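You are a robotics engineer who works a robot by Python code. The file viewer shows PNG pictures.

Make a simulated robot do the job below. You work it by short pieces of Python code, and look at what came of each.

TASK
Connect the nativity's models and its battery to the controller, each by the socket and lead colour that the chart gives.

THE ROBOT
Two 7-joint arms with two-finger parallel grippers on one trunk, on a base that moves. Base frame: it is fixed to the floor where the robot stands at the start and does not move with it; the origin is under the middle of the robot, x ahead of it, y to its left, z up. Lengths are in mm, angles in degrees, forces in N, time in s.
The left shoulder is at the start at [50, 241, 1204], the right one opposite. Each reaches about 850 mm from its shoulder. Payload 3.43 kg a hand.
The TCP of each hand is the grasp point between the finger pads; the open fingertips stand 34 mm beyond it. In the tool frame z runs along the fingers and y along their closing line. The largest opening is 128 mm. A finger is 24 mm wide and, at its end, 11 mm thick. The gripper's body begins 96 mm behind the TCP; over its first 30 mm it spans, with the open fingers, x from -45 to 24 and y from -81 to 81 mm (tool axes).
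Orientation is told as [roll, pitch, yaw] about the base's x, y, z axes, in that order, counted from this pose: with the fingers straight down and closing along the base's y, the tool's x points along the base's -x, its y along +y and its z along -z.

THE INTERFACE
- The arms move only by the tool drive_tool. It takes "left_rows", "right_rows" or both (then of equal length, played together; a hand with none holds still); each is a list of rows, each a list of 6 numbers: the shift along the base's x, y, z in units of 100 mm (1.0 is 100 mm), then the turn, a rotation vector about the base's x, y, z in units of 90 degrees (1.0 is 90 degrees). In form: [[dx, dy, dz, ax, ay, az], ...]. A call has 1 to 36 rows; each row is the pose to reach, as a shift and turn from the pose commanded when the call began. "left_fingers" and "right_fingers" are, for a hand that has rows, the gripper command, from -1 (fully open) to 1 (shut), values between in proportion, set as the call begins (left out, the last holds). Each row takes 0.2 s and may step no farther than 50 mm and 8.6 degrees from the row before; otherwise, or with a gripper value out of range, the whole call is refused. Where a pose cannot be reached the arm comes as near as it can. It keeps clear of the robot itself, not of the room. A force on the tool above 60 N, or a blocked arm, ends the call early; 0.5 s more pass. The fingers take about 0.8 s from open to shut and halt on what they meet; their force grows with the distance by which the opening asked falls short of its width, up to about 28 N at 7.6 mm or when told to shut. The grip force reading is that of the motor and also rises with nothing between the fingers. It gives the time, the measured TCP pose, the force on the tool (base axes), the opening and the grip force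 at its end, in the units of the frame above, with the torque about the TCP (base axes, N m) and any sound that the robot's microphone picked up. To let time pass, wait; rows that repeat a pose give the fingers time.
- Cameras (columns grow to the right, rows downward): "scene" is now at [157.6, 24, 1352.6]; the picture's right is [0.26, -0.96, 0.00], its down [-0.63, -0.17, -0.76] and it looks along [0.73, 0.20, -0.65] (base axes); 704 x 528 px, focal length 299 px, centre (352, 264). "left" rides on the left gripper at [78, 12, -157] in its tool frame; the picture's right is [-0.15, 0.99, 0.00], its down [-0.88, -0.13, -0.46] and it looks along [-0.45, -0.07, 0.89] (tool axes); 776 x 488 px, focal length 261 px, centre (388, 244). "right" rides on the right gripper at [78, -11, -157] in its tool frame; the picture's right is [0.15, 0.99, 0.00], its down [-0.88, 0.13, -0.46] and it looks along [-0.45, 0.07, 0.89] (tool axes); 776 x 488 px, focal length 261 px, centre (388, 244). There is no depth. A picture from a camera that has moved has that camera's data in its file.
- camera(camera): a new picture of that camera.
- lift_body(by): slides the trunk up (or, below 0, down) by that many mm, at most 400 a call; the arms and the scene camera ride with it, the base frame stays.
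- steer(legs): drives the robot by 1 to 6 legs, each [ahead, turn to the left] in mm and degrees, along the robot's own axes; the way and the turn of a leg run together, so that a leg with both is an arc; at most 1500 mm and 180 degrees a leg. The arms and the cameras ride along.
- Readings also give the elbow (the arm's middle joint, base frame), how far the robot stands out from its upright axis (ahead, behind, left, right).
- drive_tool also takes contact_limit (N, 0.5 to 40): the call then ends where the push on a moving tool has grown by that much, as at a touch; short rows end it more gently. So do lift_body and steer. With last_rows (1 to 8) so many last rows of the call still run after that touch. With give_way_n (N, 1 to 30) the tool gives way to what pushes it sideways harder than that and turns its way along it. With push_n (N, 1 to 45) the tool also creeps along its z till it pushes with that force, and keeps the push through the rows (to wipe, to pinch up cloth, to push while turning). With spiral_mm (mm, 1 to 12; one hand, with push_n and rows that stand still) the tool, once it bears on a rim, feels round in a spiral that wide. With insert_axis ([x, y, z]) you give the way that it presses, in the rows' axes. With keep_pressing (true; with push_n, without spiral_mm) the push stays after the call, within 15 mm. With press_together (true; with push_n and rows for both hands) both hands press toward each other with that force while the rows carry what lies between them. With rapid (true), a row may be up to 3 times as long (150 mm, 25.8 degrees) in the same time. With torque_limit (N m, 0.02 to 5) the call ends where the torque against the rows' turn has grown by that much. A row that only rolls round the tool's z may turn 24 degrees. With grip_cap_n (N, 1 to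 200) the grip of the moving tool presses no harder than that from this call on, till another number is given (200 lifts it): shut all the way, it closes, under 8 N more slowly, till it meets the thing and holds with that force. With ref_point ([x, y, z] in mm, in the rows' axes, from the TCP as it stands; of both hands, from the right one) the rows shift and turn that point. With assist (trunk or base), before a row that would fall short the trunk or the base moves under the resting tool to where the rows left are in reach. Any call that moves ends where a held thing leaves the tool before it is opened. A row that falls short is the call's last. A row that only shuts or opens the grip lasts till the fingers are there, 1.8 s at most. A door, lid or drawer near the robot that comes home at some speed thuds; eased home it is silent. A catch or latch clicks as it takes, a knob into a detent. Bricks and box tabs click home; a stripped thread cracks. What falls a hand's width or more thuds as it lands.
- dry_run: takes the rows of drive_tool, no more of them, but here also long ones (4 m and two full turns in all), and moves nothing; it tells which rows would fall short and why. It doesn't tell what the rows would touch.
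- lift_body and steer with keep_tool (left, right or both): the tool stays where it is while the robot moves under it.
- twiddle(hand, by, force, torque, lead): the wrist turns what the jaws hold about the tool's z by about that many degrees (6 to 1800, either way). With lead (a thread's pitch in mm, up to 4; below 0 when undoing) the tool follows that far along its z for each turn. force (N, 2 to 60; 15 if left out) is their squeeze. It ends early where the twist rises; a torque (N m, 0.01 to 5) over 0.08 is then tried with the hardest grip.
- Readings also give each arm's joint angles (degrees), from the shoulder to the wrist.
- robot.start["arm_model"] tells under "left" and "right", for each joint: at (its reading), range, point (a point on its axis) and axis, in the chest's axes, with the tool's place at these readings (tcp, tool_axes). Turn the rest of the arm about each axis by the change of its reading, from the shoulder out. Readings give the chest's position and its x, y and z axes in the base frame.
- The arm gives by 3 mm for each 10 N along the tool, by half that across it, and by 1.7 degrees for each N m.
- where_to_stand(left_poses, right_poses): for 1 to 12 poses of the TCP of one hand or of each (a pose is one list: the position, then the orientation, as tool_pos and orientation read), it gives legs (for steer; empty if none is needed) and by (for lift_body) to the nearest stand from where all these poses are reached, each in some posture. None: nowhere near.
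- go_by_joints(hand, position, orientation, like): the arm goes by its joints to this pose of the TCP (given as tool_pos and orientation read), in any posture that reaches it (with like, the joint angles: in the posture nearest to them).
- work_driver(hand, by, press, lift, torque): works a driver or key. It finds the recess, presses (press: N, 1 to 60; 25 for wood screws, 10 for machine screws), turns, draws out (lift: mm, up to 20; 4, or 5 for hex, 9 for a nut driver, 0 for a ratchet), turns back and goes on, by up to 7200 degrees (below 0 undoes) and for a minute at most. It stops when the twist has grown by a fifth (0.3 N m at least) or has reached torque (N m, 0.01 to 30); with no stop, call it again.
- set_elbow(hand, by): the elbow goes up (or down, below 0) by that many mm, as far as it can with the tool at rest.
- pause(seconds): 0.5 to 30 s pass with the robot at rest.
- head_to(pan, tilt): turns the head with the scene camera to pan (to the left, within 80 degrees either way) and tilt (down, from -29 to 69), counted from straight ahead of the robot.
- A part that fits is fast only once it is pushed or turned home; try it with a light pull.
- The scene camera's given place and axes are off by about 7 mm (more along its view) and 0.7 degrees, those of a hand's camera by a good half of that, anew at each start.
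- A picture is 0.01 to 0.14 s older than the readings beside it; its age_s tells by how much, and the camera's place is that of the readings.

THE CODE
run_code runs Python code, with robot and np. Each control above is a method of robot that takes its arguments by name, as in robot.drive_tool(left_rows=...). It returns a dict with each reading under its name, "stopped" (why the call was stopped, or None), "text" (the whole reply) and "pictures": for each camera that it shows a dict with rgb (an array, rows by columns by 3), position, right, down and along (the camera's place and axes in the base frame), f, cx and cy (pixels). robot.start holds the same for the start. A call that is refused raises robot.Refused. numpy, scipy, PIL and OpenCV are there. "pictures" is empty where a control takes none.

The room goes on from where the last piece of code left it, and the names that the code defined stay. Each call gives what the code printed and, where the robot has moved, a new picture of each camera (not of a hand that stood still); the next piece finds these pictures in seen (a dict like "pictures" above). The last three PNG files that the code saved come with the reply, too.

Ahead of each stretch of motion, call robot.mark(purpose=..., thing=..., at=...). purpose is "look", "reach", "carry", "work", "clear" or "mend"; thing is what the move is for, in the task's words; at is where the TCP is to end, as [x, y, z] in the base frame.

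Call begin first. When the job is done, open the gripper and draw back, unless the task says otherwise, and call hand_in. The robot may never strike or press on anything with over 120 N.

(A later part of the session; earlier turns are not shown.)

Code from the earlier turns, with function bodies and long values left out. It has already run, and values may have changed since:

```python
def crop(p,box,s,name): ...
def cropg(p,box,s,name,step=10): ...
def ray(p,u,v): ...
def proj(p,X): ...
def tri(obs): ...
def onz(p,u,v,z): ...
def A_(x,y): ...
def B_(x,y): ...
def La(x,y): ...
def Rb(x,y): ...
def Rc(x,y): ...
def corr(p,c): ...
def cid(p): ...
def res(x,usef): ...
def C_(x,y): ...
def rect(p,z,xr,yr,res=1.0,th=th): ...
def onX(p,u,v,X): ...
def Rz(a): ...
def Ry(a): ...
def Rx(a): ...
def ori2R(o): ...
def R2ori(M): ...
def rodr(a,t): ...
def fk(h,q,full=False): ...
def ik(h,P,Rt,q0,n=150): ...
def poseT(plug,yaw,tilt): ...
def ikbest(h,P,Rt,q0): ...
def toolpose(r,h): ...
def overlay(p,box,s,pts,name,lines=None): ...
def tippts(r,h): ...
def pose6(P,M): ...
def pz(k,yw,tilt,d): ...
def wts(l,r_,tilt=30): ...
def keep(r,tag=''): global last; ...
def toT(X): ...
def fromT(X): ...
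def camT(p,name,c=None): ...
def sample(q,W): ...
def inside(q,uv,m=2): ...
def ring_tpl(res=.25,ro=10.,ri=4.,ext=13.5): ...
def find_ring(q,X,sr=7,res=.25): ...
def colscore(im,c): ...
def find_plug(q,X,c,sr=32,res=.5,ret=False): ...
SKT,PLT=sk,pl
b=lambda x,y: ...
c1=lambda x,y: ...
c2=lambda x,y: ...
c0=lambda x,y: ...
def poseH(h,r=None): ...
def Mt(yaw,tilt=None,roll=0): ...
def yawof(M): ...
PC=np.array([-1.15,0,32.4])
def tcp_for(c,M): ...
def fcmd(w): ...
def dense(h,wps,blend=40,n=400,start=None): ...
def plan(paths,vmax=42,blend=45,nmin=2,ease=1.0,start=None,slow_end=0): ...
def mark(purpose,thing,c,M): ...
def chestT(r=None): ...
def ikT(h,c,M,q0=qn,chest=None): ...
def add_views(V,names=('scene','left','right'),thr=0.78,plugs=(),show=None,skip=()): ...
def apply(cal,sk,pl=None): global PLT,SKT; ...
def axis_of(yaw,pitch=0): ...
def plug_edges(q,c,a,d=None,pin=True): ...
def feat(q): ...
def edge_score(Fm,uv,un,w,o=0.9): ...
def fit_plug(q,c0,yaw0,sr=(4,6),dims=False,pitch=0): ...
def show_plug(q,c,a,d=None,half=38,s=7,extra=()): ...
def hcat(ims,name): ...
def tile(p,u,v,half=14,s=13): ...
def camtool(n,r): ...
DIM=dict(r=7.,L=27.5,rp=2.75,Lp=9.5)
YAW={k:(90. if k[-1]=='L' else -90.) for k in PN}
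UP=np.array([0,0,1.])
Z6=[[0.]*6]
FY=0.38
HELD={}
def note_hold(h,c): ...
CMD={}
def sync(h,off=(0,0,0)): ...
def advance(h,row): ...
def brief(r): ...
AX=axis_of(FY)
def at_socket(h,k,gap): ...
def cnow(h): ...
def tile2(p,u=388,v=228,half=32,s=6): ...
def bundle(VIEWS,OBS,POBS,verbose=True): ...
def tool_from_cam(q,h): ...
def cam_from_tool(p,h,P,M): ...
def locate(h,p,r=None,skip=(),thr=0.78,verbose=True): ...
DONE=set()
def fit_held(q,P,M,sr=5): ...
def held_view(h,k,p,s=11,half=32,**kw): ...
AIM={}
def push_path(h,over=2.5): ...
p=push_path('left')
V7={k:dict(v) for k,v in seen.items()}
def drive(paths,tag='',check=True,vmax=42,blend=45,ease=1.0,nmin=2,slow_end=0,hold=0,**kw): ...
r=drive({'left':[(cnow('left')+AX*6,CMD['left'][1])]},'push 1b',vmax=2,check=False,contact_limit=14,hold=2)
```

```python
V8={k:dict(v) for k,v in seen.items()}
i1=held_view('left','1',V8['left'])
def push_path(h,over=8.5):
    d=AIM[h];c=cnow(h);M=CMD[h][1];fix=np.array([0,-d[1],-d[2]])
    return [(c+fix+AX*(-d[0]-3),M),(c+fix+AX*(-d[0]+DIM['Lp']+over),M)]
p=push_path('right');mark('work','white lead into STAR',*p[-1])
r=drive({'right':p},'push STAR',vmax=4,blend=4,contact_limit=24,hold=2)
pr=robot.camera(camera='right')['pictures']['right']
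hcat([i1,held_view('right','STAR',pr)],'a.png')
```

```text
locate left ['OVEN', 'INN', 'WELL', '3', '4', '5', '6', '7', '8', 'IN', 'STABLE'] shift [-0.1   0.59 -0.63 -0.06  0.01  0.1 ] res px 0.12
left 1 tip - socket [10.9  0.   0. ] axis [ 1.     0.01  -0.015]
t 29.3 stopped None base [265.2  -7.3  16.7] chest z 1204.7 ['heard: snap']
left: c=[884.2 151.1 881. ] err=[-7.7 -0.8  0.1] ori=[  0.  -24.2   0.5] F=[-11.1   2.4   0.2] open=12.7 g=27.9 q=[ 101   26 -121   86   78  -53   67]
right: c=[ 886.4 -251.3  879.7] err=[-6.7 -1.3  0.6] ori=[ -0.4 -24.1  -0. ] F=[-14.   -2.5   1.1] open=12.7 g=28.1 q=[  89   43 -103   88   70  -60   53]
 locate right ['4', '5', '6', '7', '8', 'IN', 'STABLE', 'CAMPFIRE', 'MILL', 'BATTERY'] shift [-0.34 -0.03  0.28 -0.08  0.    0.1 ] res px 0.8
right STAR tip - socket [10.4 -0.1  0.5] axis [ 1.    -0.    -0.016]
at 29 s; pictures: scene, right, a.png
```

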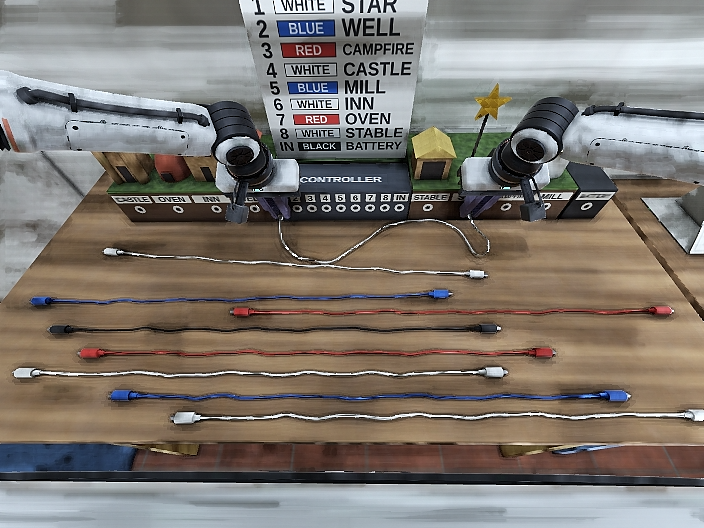

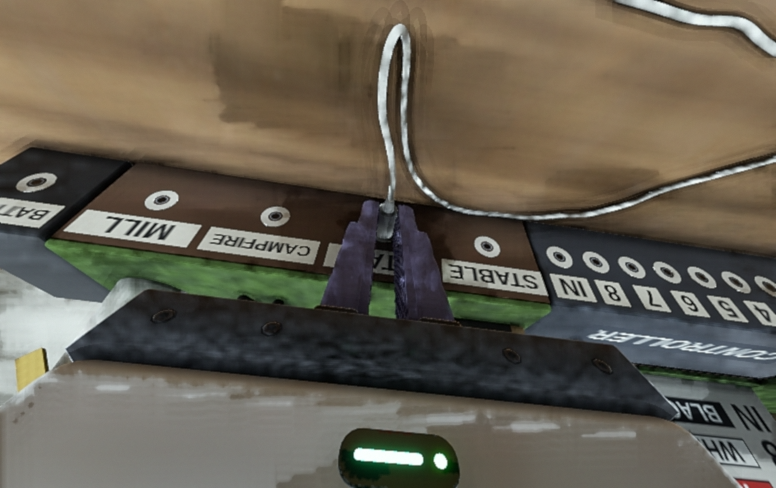

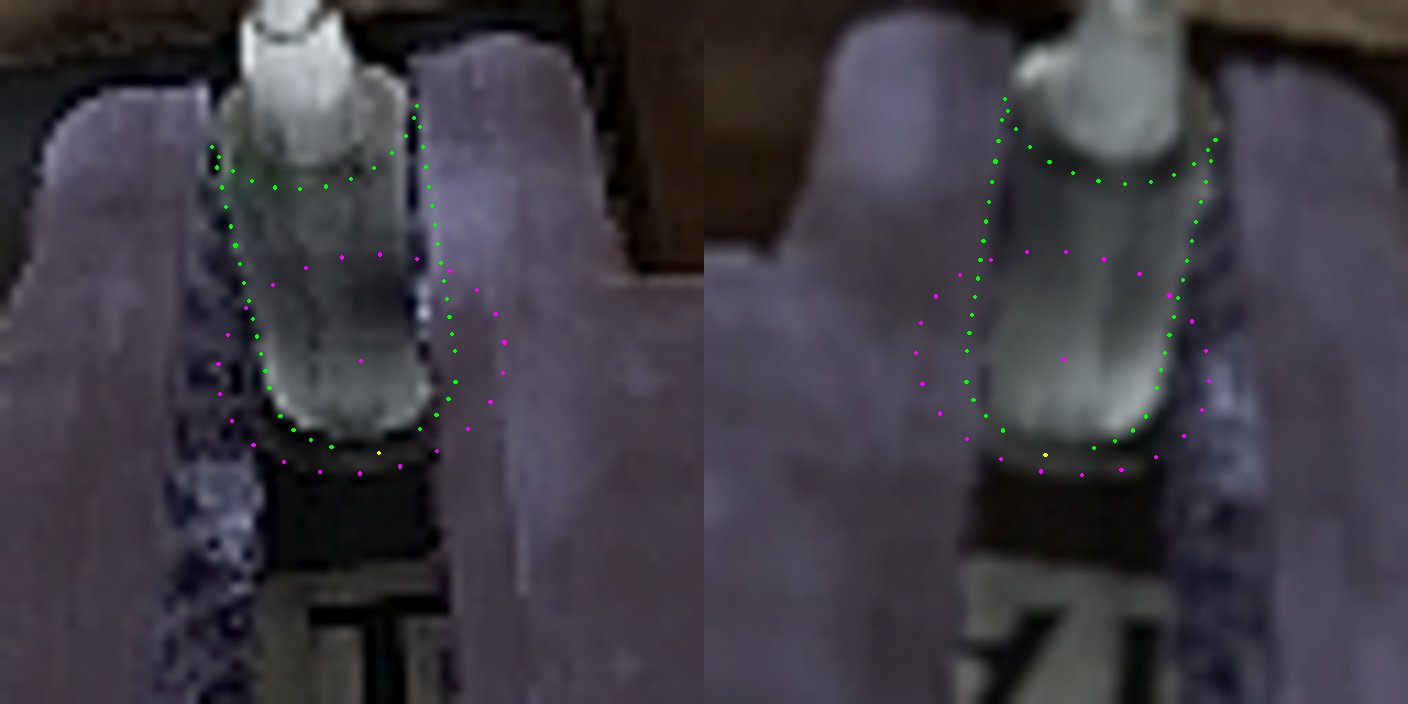

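```python
def pull(hs,extra=2.6):
    paths={}
    for h in hs:
        P,M=poseH(h);e=(cnow(h)-(P+M@PC))@AX
        paths[h]=[(cnow(h)-AX*(e+extra+0.5),CMD[h][1])]
    mark('work','light pull on the plugs',*paths[hs[0]][0])
    r=drive(paths,'pull',vmax=5,check=False,hold=2)
    for h in hs: print(h,'mean force',toT(r[h+'_mean force']).round(1))
    return r
r=pull(['left','right'])
hcat([held_view(h,k,robot.camera(camera=h)['pictures'][h],s=8) for h,k in(('left','1'),('right','STAR'))],'a.png')
```

```text
t 30.6 stopped None base [265.4  -7.3  16.7] chest z 1205.6 []
left: c=[884.  151.1 880.1] err=[ 2.9 -0.8 -0.8] ori=[ -0.1 -25.3   0.5] F=[ 4.6  1.6 -4.5] open=12.7 g=27.5 q=[ 101   27 -122   88   76  -52   70]
right: c=[ 886.4 -249.8  879.9] err=[3.1 0.3 0.8] ori=[ -0.4 -25.1  -0. ] F=[ 2.5 -2.4 -0.1] open=12.7 g=28.4 q=[  89   44 -103   90   68  -60   54]
left mean force [ 5.   1.3 -3.1]
right mean force [ 1.5 -2.3 -0.3]
 locate left ['OVEN', 'INN', 'WELL', '5', '6', '7', '8', 'IN', 'STABLE'] shift [ 0.17  1.09 -0.3  -0.03  0.    0.09] res px 0.15
left 1 tip - socket [10.9  0.1  0.1] axis [1.    0.009 0.003]
 locate right ['4', '5', '6', '7', '8', 'IN', 'STABLE', 'CAMPFIRE', 'MILL', 'BATTERY'] shift [-0.93 -0.87 -0.36  0.04  0.01  0.08] res px 0.57
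right STAR tip - socket [10.4 -0.1  0.6] axis [ 1.    -0.     0.001]
at 31 s; pictures: scene, a.png
```

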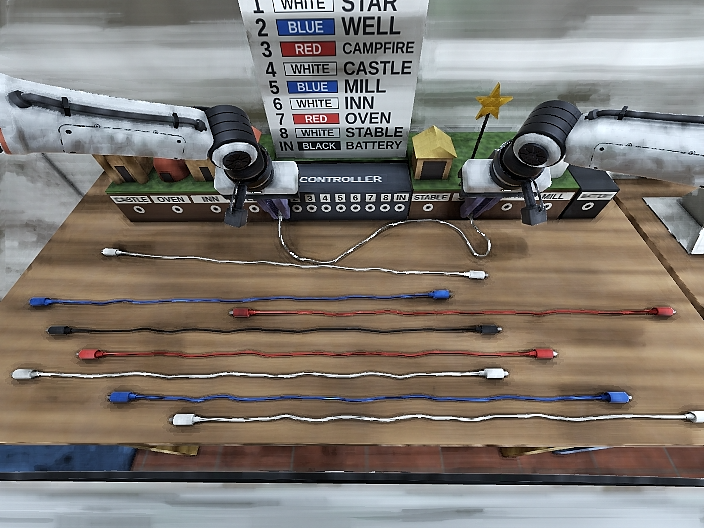

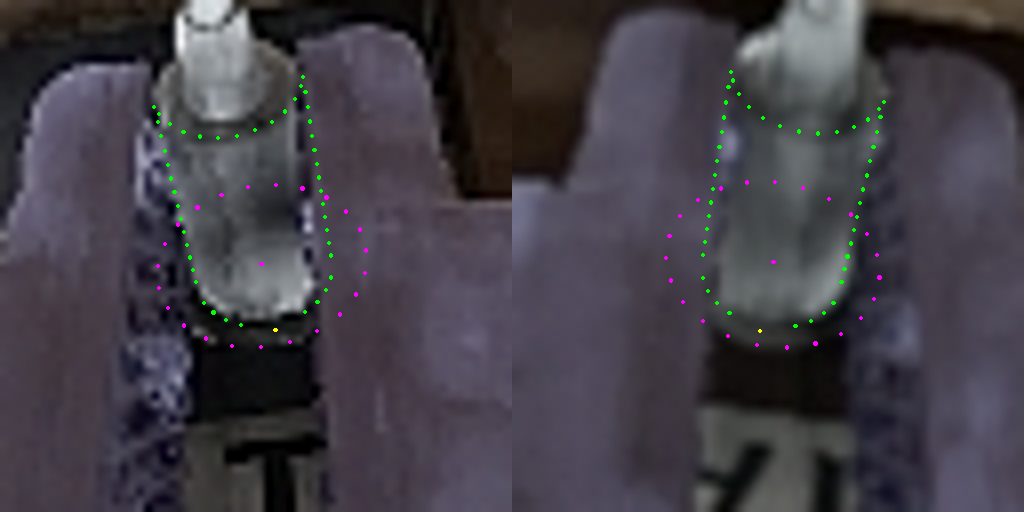

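```python
DONE|={'1','STAR'}
def back_wp(h,d=48): return (cnow(h)-CMD[h][1][:,2]*d,CMD[h][1])
def run_rows(rows,tag,**kw):
    t=robot.dry_run(**rows)['text']
    if 'would fall short' in t: print('NOT RUN:',t);return None
    r=keep(robot.drive_tool(**rows,**kw),tag)
    for h in('left','right'):
        if h+'_rows' in rows:
            advance(h,rows[h+'_rows'][-1])
            if r['stopped']: print('resync',h);sync(h)
    brief(r);return r
def release(hs,w=22,thing='plugs'):
    h=hs[0];mark('clear',thing,*back_wp(h))
    r=keep(robot.drive_tool(**{h+'_rows':Z6*2 for h in hs},**{h+'_fingers':fcmd(w) for h in hs}),'open');brief(r);return r
def hover_path(h,k,H=45,zt=945):
    c=PLT[k];b=back_wp(h);yw=YAW[k];y0=yawof(b[1])
    mid=0.25*b[0]+0.75*c;mid[2]=zt
    return [b,(mid,Mt(y0+0.8*(yw-y0))),(c+UP*H,Mt(yw))]
pa={'left':hover_path('left','w8L'),'right':hover_path('right','w8R')}
print(robot.dry_run(**plan(pa,start=CMD))['text'])
r=release(['left','right'],26,'white lead in 1 and STAR')
if r['left_opening']>20 and r['right_opening']>20:
    mark('reach','white lead for 4 - CASTLE',*pa['left'][-1])
    r=drive(pa,'hover w8',vmax=40,blend=40)
```

```text
every row is in reach
t 32.5 stopped None base [265.3  -7.3  16.7] chest z 1204.8 []
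left: c=[884.  150.9 880.2] err=[ 2.9 -1.  -0.7] ori=[ -0.1 -25.2   0.5] F=[ 0.2 -0.2  0.5] open=27.0 g=0.1 q=[ 101   27 -121   88   76  -52   69]
right: c=[ 883.2 -249.1  881. ] err=[-0.1  1.   1.8] ori=[ -0.2 -24.8   0.1] F=[ 0.5  0.3 -0.6] open=26.6 g=0.0 q=[  89   44 -103   90   68  -60   54]
t 36.1 stopped None base [265.3  -7.3  16.7] chest z 1204.4 []
left: c=[802.1 506.8 894.6] err=[0.1 0.5 2.1] ori=[ -0.3 -25.   85. ] F=[ 0.2 -0.4  0.2] open=27.0 g=0.2 q=[ 101   52 -121   76   78  -78  112]
right: c=[ 747.9 -243.6  892.5] err=[1.6 1.6 0. ] ori=[  0.  -25.  -93.3] F=[-0.  -0.5  0.1] open=26.6 g=0.2 q=[  88   30  -99   91   77 -102  155]
at 36 s; pictures: scene, right, left
```

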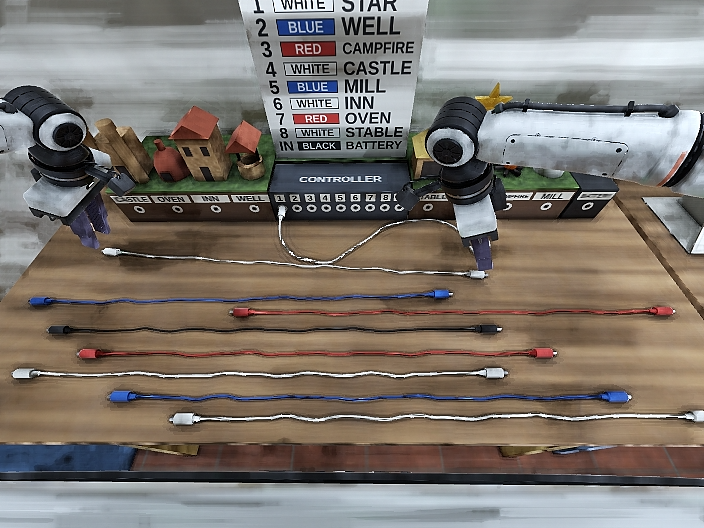

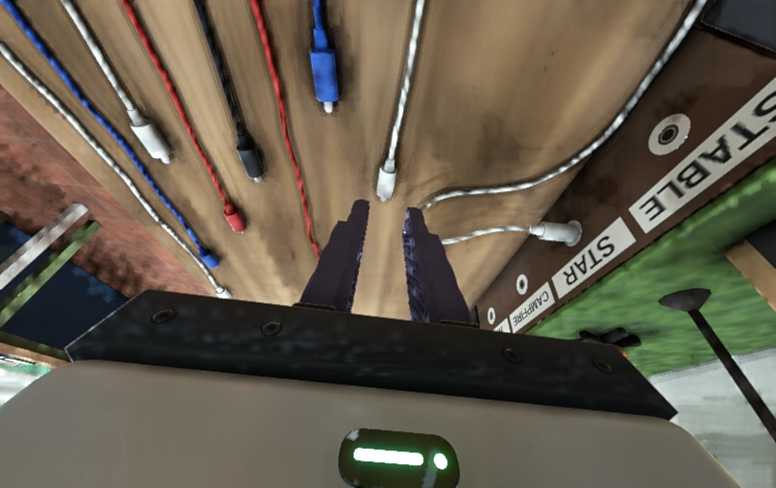

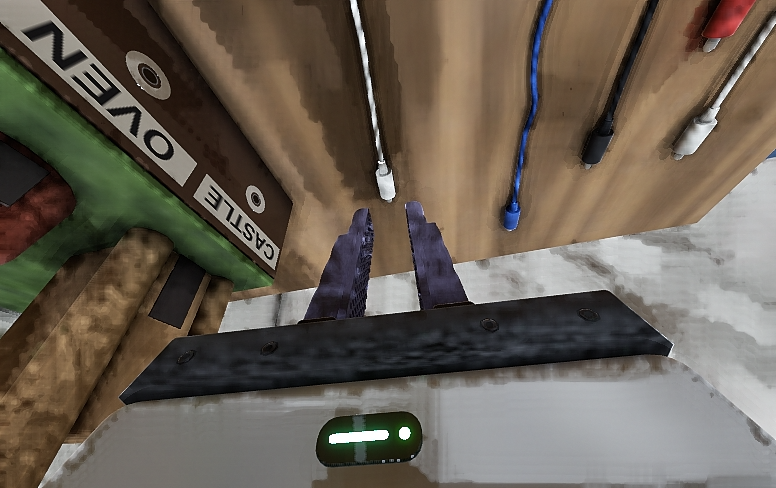

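```python
def measure(keys,pics=None,name='a.png',sr=(4,6)):
    ims=[];out={}
    for h,k in keys.items():
        p=(pics or {}).get(h) or robot.camera(camera=h)['pictures'][h]
        q,P,M=locate(h,p,thr=.74);c,yw,sc=fit_plug(q,PLT[k],YAW[k],sr=sr)
        hc=P+M@PC;off=hc-cnow(h)
        print(h,k,c.round(1),'yaw',round(yw,1),'score',round(sc),'moved',(c-PLT[k]).round(1),'hand-cmd',off.round(1));out[h]=(c,yw,off)
        ims.append(show_plug(q,c,axis_of(yw),half=50,s=6))
    hcat(ims,name);return out
G=measure({'left':'w8L','right':'w8R'},seen)
qr=camT(seen['right'],'right')
for uv in [(470,191),(445,195),(430,202),(445,243)]: print(uv,onz(qr,*uv,843).round(0),onz(qr,*uv,860).round(0))
qs=camT(V8['scene'],'scene');cropg(V8['scene'],(440,200,520,290),9,'b.png')
```

```text
locate left ['CASTLE', 'OVEN'] shift [-0.46 -0.01 -1.43 -0.01  0.05  0.01] res px 0.07
left w8L [802.  505.2 847.5] yaw 85.3 score 62 moved [ 0.  -1.1  0. ] hand-cmd [-0.7 -0.3  0.4]
 locate right ['STABLE', 'CAMPFIRE', 'MILL'] shift [-0.01 -0.76 -0.45 -0.06  0.03  0.08] res px 0.21
right w8R [ 744.6 -245.4  847.5] yaw -93.1 score 28 moved [-1.7 -0.3  0. ] hand-cmd [ 1.3  0.1 -0. ]
(470, 191) [ 820. -251.  843.] [ 814. -237.  860.]
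(445, 195) [ 800. -258.  843.] [ 795. -244.  860.]
(430, 202) [ 788. -269.  843.] [ 784. -253.  860.]
(445, 243) [ 817. -327.  843.] [ 811. -307.  860.]
at 36 s; pictures: a.png, b.png
```

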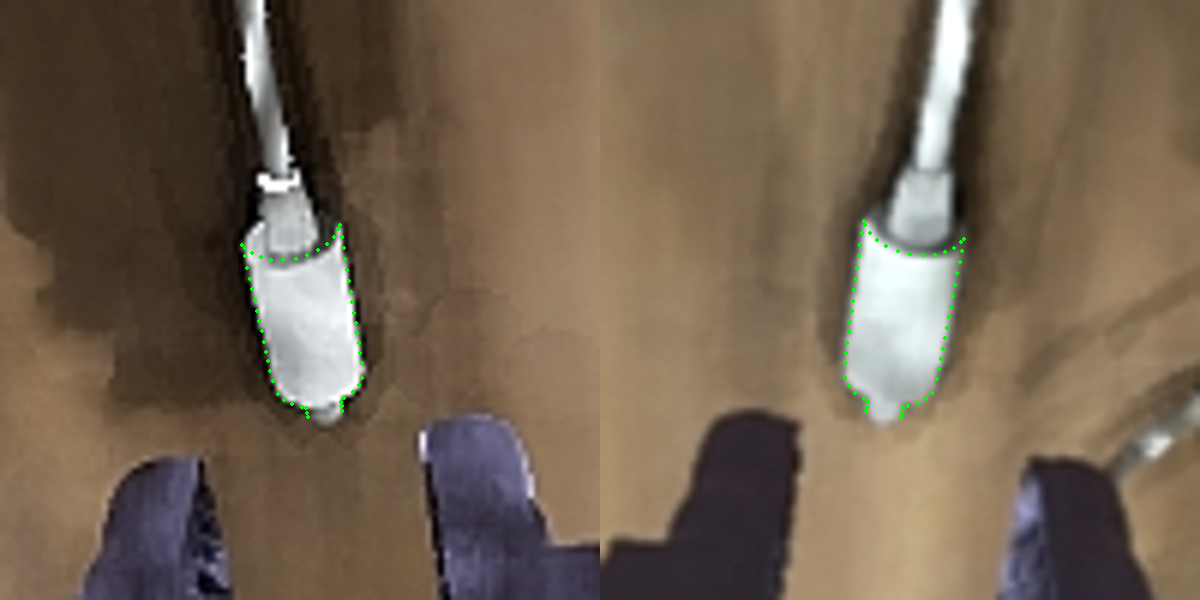

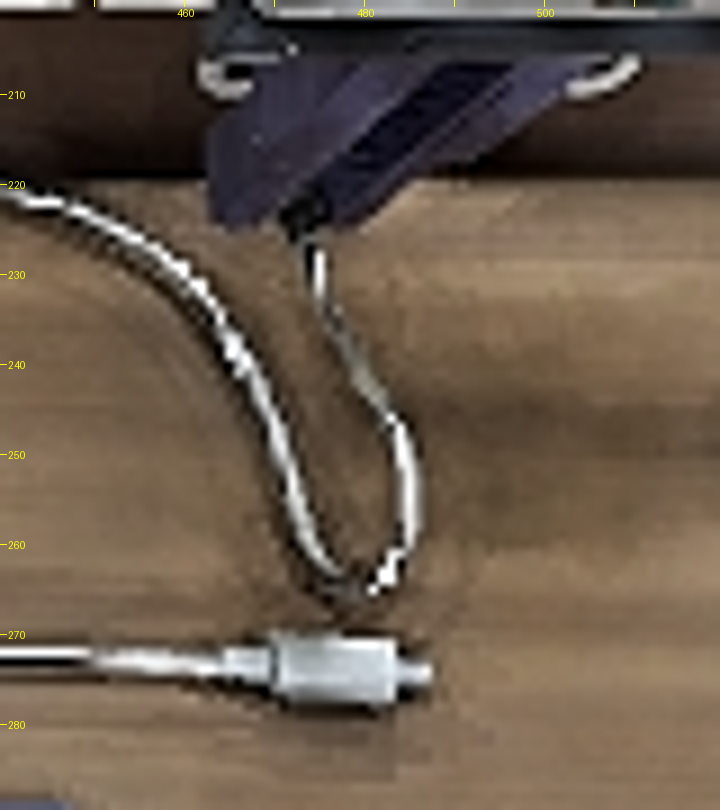

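```python
def grasp(G,thing,w=None):
    paths={}
    for h,(c,yw,off) in G.items():
        t=c-np.array([off[0]*.5,off[1]*.5,0])+UP*(-0.9);paths[h]=[(t+UP*22,Mt(yw)),(t,Mt(yw))]
    h=list(G)[0];mark('reach',thing,*paths[h][-1])
    kw={h+'_fingers':fcmd(w) for h in G} if w else {}
    r=drive(paths,'down',vmax=10,blend=20,contact_limit=5,**kw)
    if r is None or r['stopped']: return None
    r=keep(robot.drive_tool(**{h+'_rows':Z6*2 for h in G},**{h+'_fingers':1 for h in G}),'close');brief(r)
    return held(list(G))
def held(hs):
    ims=[]
    for h in hs:
        p=robot.camera(camera=h)['pictures'][h]
        q,P,M=locate(h,p,thr=.72);c,a=fit_held(q,P,M);HELD[h]=(M.T@(c-P),M.T@a)
        print(h,'plug',c.round(1),'hand c',(P+M@PC).round(1),'held',HELD[h][0].round(1));ims.append(show_plug(q,c,a,half=30,s=8))
    hcat(ims,'b.png');return last
r=grasp(G,'white lead for 4 - CASTLE')
```

```text
t 38.3 stopped None base [265.3  -7.3  16.7] chest z 1204.4 []
left: c=[800.6 506.4 846.9] err=[-1.8  1.   0.4] ori=[ -0.2 -25.1  85.5] F=[0.3 0.1 0. ] open=27.0 g=0.0 q=[  95   50 -121   73   76  -74  114]
right: c=[ 744.1 -244.4  847.2] err=[0.1 1.1 0.6] ori=[  0.  -24.9 -93.3] F=[-0.7  0.   0.3] open=26.6 g=0.1 q=[  83   29 -101   89   73  -99  156]
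t 39.2 stopped None base [265.3  -7.3  16.7] chest z 1204.4 []
left: c=[802.5 506.6 846.9] err=[0.2 1.2 0.4] ori=[ -0.2 -25.1  85.5] F=[0.7 0.2 0.1] open=12.7 g=27.8 q=[  95   50 -121   73   76  -74  114]
right: c=[ 744.  -244.4  847.1] err=[0.1 1.1 0.5] ori=[  0.  -24.9 -93.3] F=[ 0.4 -0.   0.4] open=12.4 g=28.6 q=[  83   29 -101   89   73  -99  156]
 locate left ['CASTLE', 'OVEN'] shift [-0.11 -0.52 -1.06  0.03  0.03 -0.05] res px 0.02
left plug [802.1 505.8 847.5] hand c [802.  505.2 846. ] held [-2.3  0.  31.3]
 locate right ['STABLE', 'CAMPFIRE'] shift [ 0.02 -1.01 -0.35 -0.34  0.02  0.12] res px 0.11
right plug [ 744.2 -246.7  847.5] hand c [ 744.3 -245.8  847. ] held [-2.2 -0.  32.3]
at 39 s; pictures: scene, right, left, b.png
```

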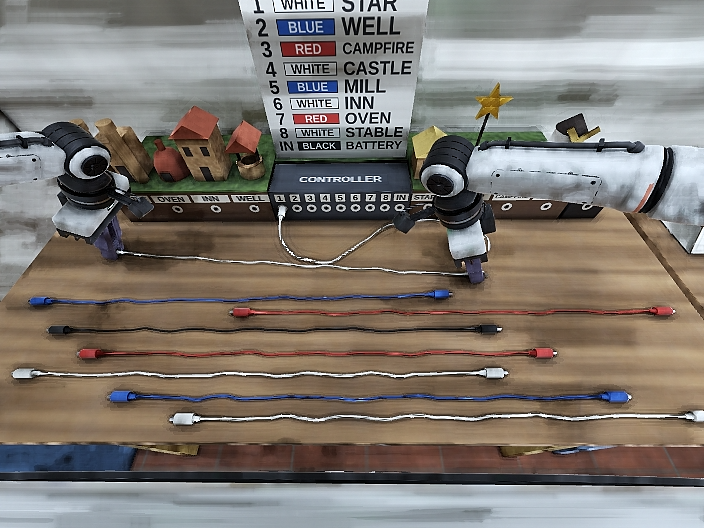

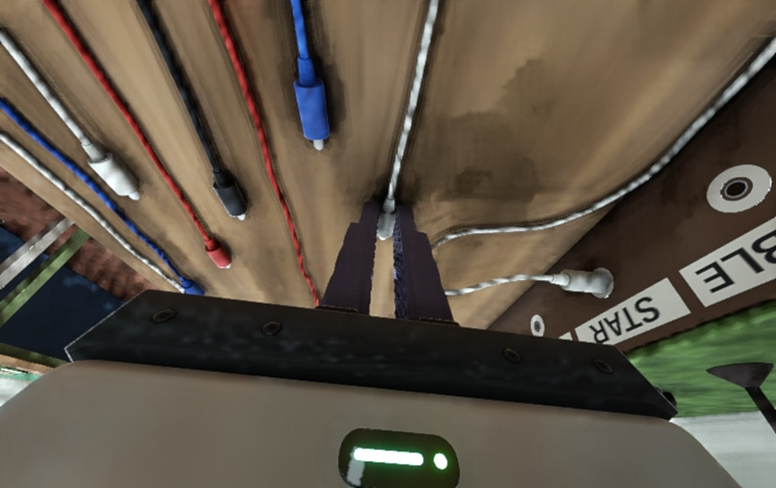

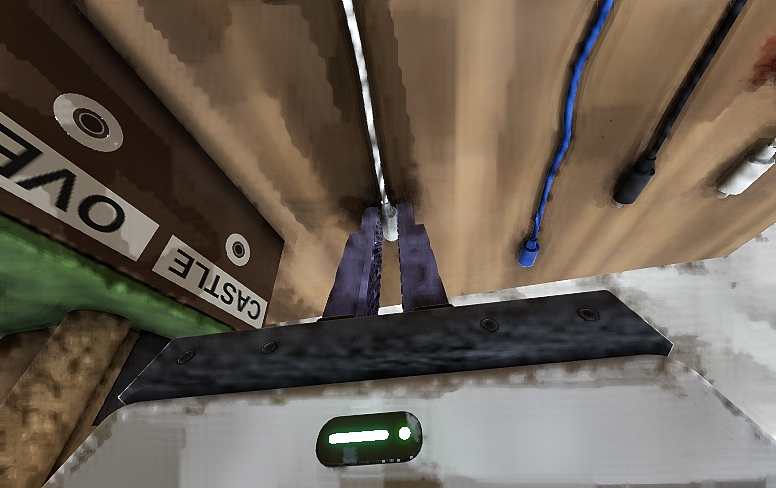

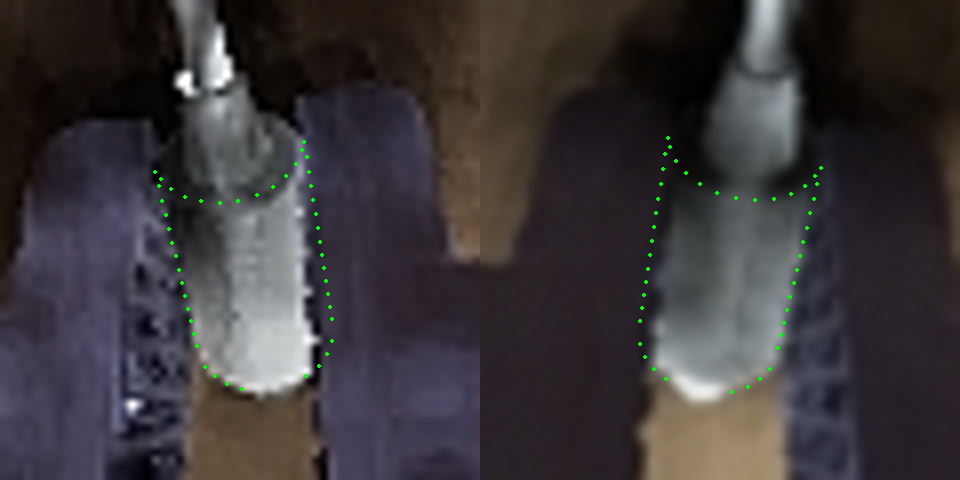

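```python
def carry_path(h,k,zl=935,gap=20,lift=50,xm=None):
    c=cnow(h);y0=yawof(CMD[h][1]);t=at_socket(h,k,gap);sg=1 if h=='left' else -1
    w1=c+[0,-sg*8,lift];w3=t[0]+[-24,0,10];w2=0.35*w1+0.65*w3;w2[2]=zl;w2[0]=min(w2[0],815) if xm is None else xm
    return [(w1,Mt(y0-sg*3)),(w2,Mt(sg*35)),(w3,Mt(FY)),t]
def aim(keys,name='a.png'):
    hcat([held_view(h,k,robot.camera(camera=h)['pictures'][h],s=9) for h,k in keys.items()],name)
pa={'left':carry_path('left','CASTLE'),'right':carry_path('right','4',zl=945,lift=60)}
mark('carry','white lead to CASTLE and socket 4',*pa['left'][-1])
r=drive(pa,'carry w8',vmax=38,slow_end=1)
if r: aim({'left':'CASTLE','right':'4'})
```

```text
t 43.5 stopped None base [265.3  -7.3  16.7] chest z 1206.2 []
left: c=[860.7 466.8 879.9] err=[ 0.4 -1.3  1.1] ori=[ -0.1 -25.1   0.4] F=[-0.3 -0.  -0.5] open=12.7 g=28.4 q=[  98   65 -118   80   90  -47   17]
right: c=[862.2  56.5 879.4] err=[-0.7  1.  -0.4] ori=[  0.  -24.9  -0. ] F=[-0.3  1.3  0.1] open=12.0 g=27.9 q=[  86   -2 -100   66   66  -72   75]
 locate left ['OVEN', 'INN', 'WELL'] shift [-0.27  0.14 -0.31 -0.04  0.01  0.03] res px 0.08
left CASTLE tip - socket [-10.7  -1.5   0.8] axis [ 1.     0.006 -0.   ]
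 locate right ['OVEN', 'INN', 'WELL', '2', '6', '7', '8', 'IN', 'STABLE'] shift [ 0.15 -0.72  0.36 -0.05 -0.01  0.01] res px 0.2
right 4 tip - socket [-10.7   0.    0.2] axis [ 1.     0.001 -0.006]
at 43 s; pictures: scene, right, left, a.png
```

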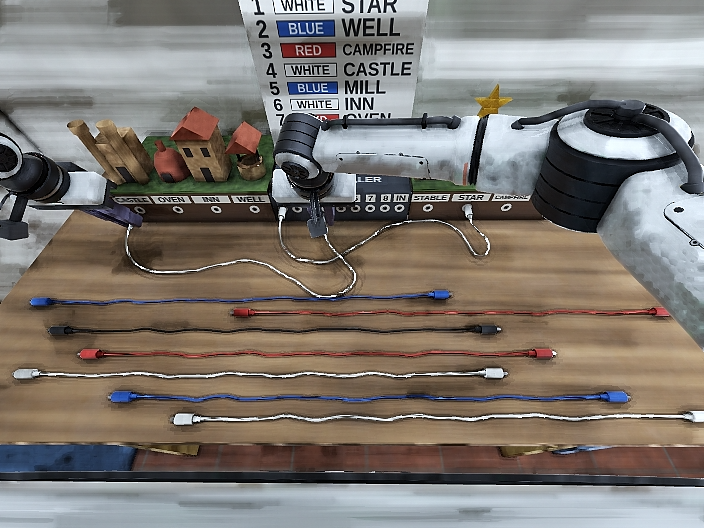

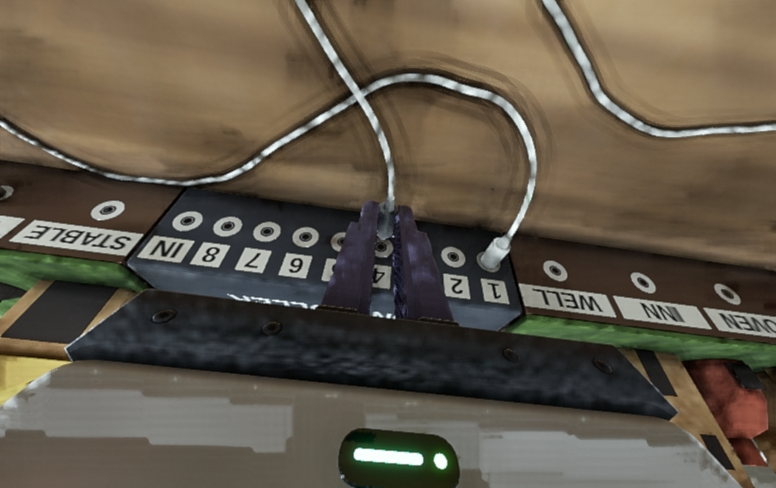

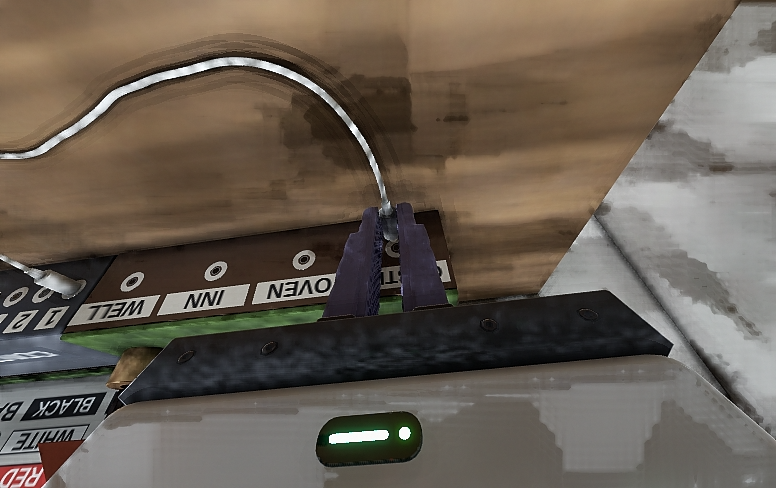

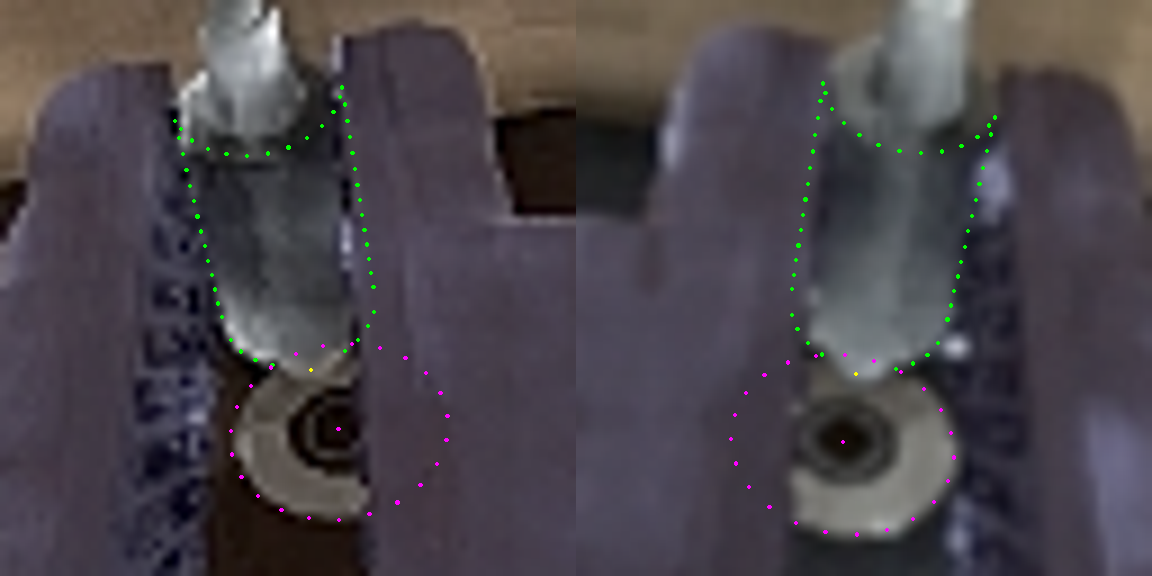

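```python
def push(h,k,thing,over=9):
    p=push_path(h,over);mark('work',thing+' into '+('socket ' if len(k)<3 else '')+k,*p[-1])
    r=drive({h:p},'push '+k,vmax=4,blend=4,contact_limit=24,hold=1)
    return r is not None and 'snap' in r['text']
def plug_both(keys,thing):
    ok=True
    for h,k in keys.items():
        s=push(h,k,thing);print('==',k,'snap' if s else 'NO SNAP')
        if not s: ok=False;break
    if ok: pull(list(keys),3.0)
    aim(keys);return ok
ok=plug_both({'left':'CASTLE','right':'4'},'white lead')
```

```text
t 45.6 stopped None base [265.2  -7.3  16.7] chest z 1205.9 ['heard: snap']
left: c=[881.7 468.7 879.2] err=[-7.8 -1.   1.1] ori=[ -0.3 -24.1   0.4] F=[-15.3  -1.6   5.2] open=12.7 g=28.0 q=[  97   59 -118   71   96  -47   12]
right: c=[861.3  55.2 881.5] err=[-1.7 -0.3  1.7] ori=[ -0. -25.  -0.] F=[-0.4  0.2  1.2] open=12.0 g=28.0 q=[  86   -2 -100   66   66  -72   75]
== CASTLE snap
t 47.8 stopped None base [265.2  -7.4  16.7] chest z 1205.0 ['heard: snap']
left: c=[881.7 468.6 879.2] err=[-7.9 -1.1  1.1] ori=[ -0.3 -24.1   0.4] F=[-14.8  -0.1   4.2] open=12.7 g=28.0 q=[  97   59 -118   71   96  -47   12]
right: c=[885.9  56.  880.5] err=[-6.2  0.3  0.8] ori=[ -0.  -24.    0.2] F=[-11.4  -0.4  -0.8] open=12.3 g=28.1 q=[  86   -6 -100   57   69  -70   68]
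== 4 snap
t 49.2 stopped None base [265.4  -7.3  16.7] chest z 1204.6 []
left: c=[881.6 469.1 879. ] err=[ 3.5 -0.5  0.9] ori=[ -0.1 -25.4   0.2] F=[ 3.3 -0.   0.3] open=12.7 g=28.2 q=[  98   61 -118   74   94  -46   14]
right: c=[885.2  56.6 880.5] err=[2.7 1.  0.8] ori=[  0.1 -25.2   0.2] F=[2.5 2.2 1.4] open=12.3 g=27.4 q=[  86   -4 -100   60   67  -69   71]
left mean force [ 3.2 -0.1  0.2]
right mean force [1.4 2.2 1.3]
 locate left ['OVEN', 'INN', 'WELL'] shift [-0.22  0.5  -0.72 -0.02  0.01  0.09] res px 0.13
left CASTLE tip - socket [10.   0.5 -0.6] axis [1.    0.005 0.006]
 locate right ['OVEN', 'INN', 'WELL', '2', '6', '7', '8', 'IN', 'STABLE'] shift [-0.44 -0.57 -1.02  0.05  0.01 -0.03] res px 0.53
right 4 tip - socket [11.2 -0.2 -0. ] axis [ 1.     0.003 -0.002]
at 49 s; pictures: scene, right, left, a.png
```

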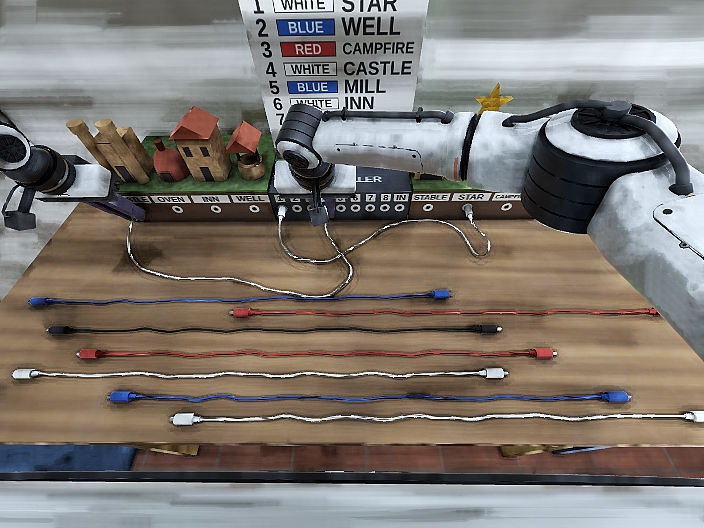

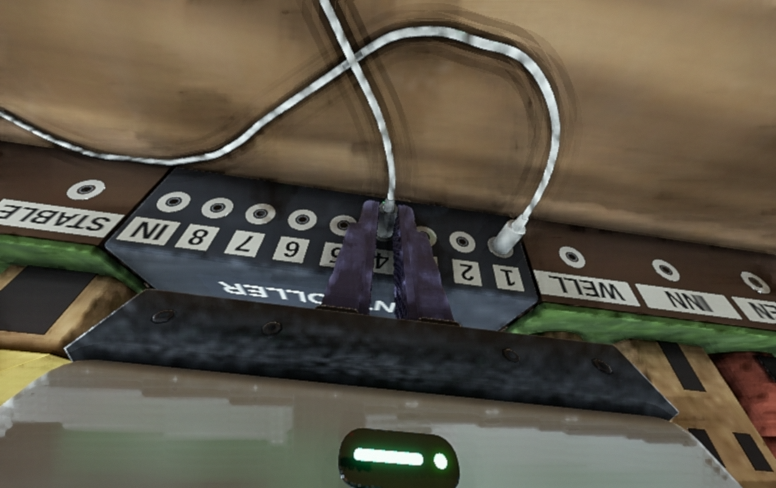

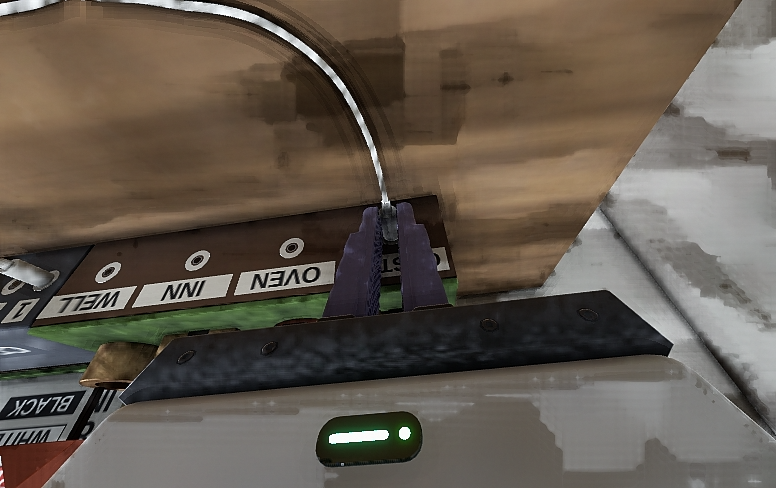

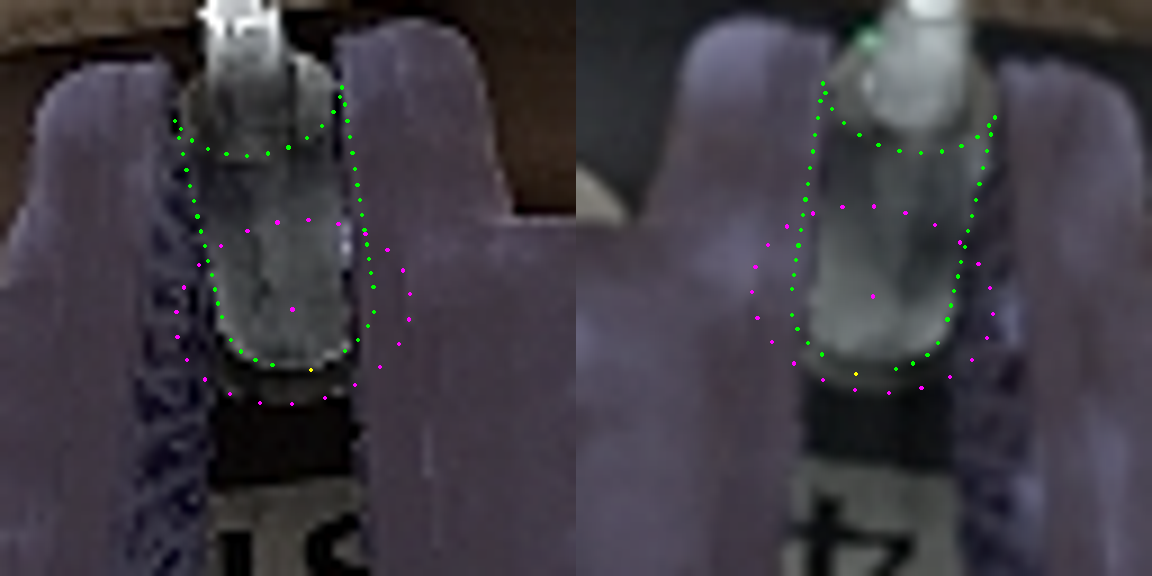

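```python
DONE|={'4','CASTLE'}
def dry(paths,start=None):
    rows=plan(paths,vmax=140,start=CMD if start is None else start)
    print(len(list(rows.values())[0]),robot.dry_run(**rows)['text'])
YAW['b7L']=91;YAW['b7R']=-89
pl_=hover_path('left','b7L');pr_=hover_path('right','b7R')
def sock_nom(k,gap): return (SKT[k]-AX*(13.75+gap),Mt(FY))
dry({'left':pl_+[(PLT['b7L'],Mt(91)),(np.array([780,400,940.]),Mt(30)),sock_nom('WELL',-10)]})
dry({'right':pr_+[(PLT['b7R'],Mt(-89)),(np.array([780,20,940.]),Mt(-30)),sock_nom('2',-10)]})
for h,k,yw in(('left','r6L',90),('right','r6R',-90),('left','k5L',90),('right','k5R',-90),('left','r4L',90),('right','r4R',-90)):
    print(k,end=' ');dry({h:hover_path(h,k)+[(PLT[k],Mt(yw))]})
print('IN',end=' ');dry({'left':[back_wp('left'),sock_nom('IN',30),sock_nom('IN',-10)],'right':[back_wp('right'),sock_nom('BATTERY',30),sock_nom('BATTERY',-10)]})
```

```text
11 every row is in reach
10 right hand would fall short: row 10 (row 10: the arm would meet the robot's body; short by 17.0 mm and 3.0 degrees; no clear posture reaches the last pose from here; it does with the base 100.0 mm ahead and 0.0 to the left; it does with the tool turned by [13.0, 4.0, 6.0] degrees about the base axes; with assist the robot looks for a place from which the rows are in reach)
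r6L 7 every row is in reach
r6R 8 every row is in reach
k5L 7 every row is in reach
k5R 7 every row is in reach
r4L 7 every row is in reach
r4R 7 every row is in reach
IN 7 every row is in reach
at 49 s; pictures: scene
```

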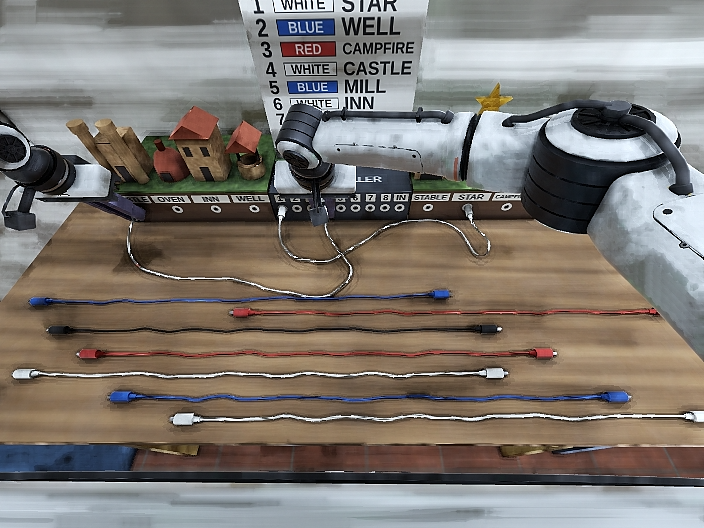

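```python
for h,k,yw in(('left','w3L',90),('right','w3R',-90),('left','b2L',90),('right','b2R',-90),('left','w1L',90),('right','w1R',-90)):
    print(k,end=' ');dry({h:hover_path(h,k)+[(PLT[k],Mt(yw))]})
for ro in (8,12,16):
    print('roll',ro,end=' ');dry({'right':pr_+[(PLT['b7R'],Mt(-89)),(np.array([780,20,940.]),Mt(-30)),(sock_nom('2',30)[0],Mt(FY,roll=ro)),(sock_nom('2',-10)[0],Mt(FY,roll=ro))]})
print(Mt(FY,roll=12)[:,2])
```

```text
w3L 7 every row is in reach
w3R 7 right hand would fall short: row 6, 7 (row 6: joint 3, 7 at its end (1 is at the shoulder); short by 43.0 mm and 6.0 degrees; another posture of the arm reaches the last pose; with assist the robot looks for a place from which the rows are in reach)
b2L 7 left hand would fall short: row 6 (row 6: joint 4 at its end (1 is at the shoulder); short by 38.0 mm and 6.0 degrees; another posture of the arm reaches the last pose; with assist the robot looks for a place from which the rows are in reach)
b2R 7 right hand would fall short: row 6 (row 6: joint 4 at its end (1 is at the shoulder); short by 23.0 mm and 2.0 degrees; another posture of the arm reaches the last pose; with assist the robot looks for a place from which the rows are in reach)
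w1L 7 left hand would fall short: row 5, 6, 7 (row 5: joint 4 at its end (1 is at the shoulder); short by 24.0 mm and 4.0 degrees; another posture of the arm reaches the last pose; with assist the robot looks for a place from which the rows are in reach)
w1R 8 every row is in reach
roll 8 10 every row is in reach
roll 12 10 every row is in reach
roll 16 11 every row is in reach
[ 0.42135925  0.19123073 -0.88650279]
at 49 s; pictures: scene
```

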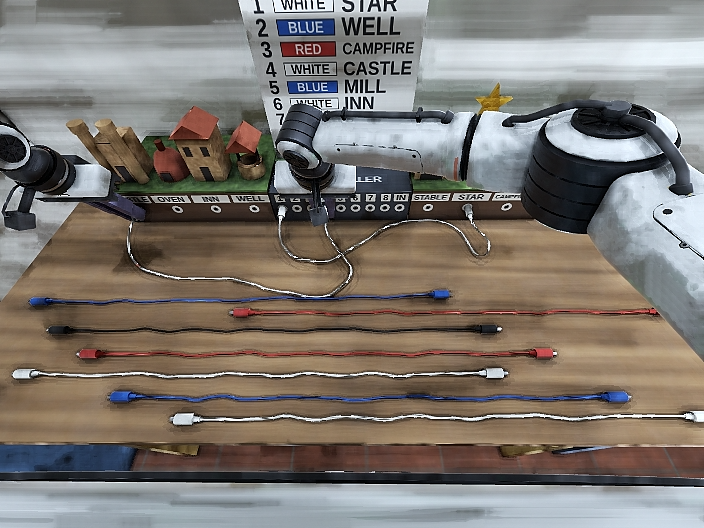

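```python
def go_next(kl,kr,done,thing,w=26,wr=None):
    pa={'left':hover_path('left',kl),'right':hover_path('right',kr)}
    t=robot.dry_run(**plan(pa,start=CMD))['text']
    if 'fall short' in t: print(t);return None
    mark('clear',done,*back_wp('left'))
    r=keep(robot.drive_tool(left_rows=Z6*2,right_rows=Z6*2,left_fingers=fcmd(w),right_fingers=fcmd(wr or w)),'open');brief(r)
    if r['left_opening']>18 and r['right_opening']>18:
        mark('reach',thing,*pa['left'][-1])
        r=drive(pa,'hover',vmax=40,blend=40)
        if r and not r['stopped']: return measure({'left':kl,'right':kr})
G=go_next('b7L','b7R','white lead in CASTLE and 4','blue lead for 2 - WELL')
ps=robot.camera(camera='scene')['pictures']['scene'];cropg(ps,(220,190,420,330),6,'b.png')
```

```text
t 50.3 stopped None base [265.3  -7.3  16.7] chest z 1204.6 []
left: c=[877.5 469.1 878.2] err=[-0.7 -0.5  0.1] ori=[ -0.3 -25.    0.3] F=[ 0. -1.  0.] open=25.8 g=0.1 q=[  98   61 -118   74   94  -46   13]
right: c=[883.7  54.6 879.8] err=[ 1.2 -1.   0.2] ori=[  0.1 -24.7   0.1] F=[-0.3 -0.  -0.1] open=26.2 g=0.0 q=[  86   -4 -100   60   68  -70   71]
t 53.9 stopped None base [265.3  -7.3  16.7] chest z 1206.2 []
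left: c=[682.5 585.9 891.1] err=[-0.9  1.6 -1.4] ori=[ -0.2 -24.8  91. ] F=[0.8 0.1 0.7] open=25.8 g=0.1 q=[ 106   77 -121   95   68  -82  113]
right: c=[ 701.2 -167.3  891.1] err=[ 1.   0.7 -1.4] ori=[  0.1 -24.6 -89.1] F=[ 0.  -0.3  0.2] open=26.2 g=0.1 q=[  92   20 -106   98   84  -99  167]
left b7L [683.8 585.2 847.5] yaw 90.7 score 54 moved [0.4 0.9 0. ] hand-cmd [-0.7  0.6 -1.3]
 locate right ['IN', 'STABLE', 'CAMPFIRE'] shift [-0.28 -0.46 -0.3  -0.03  0.03  0.01] res px 0.06
right b7R [ 700.4 -168.4  847.5] yaw -88.6 score 43 moved [ 0.2 -0.4  0. ] hand-cmd [ 1.1 -0.1 -0.8]
at 54 s; pictures: scene, right, left, a.png, b.png
```

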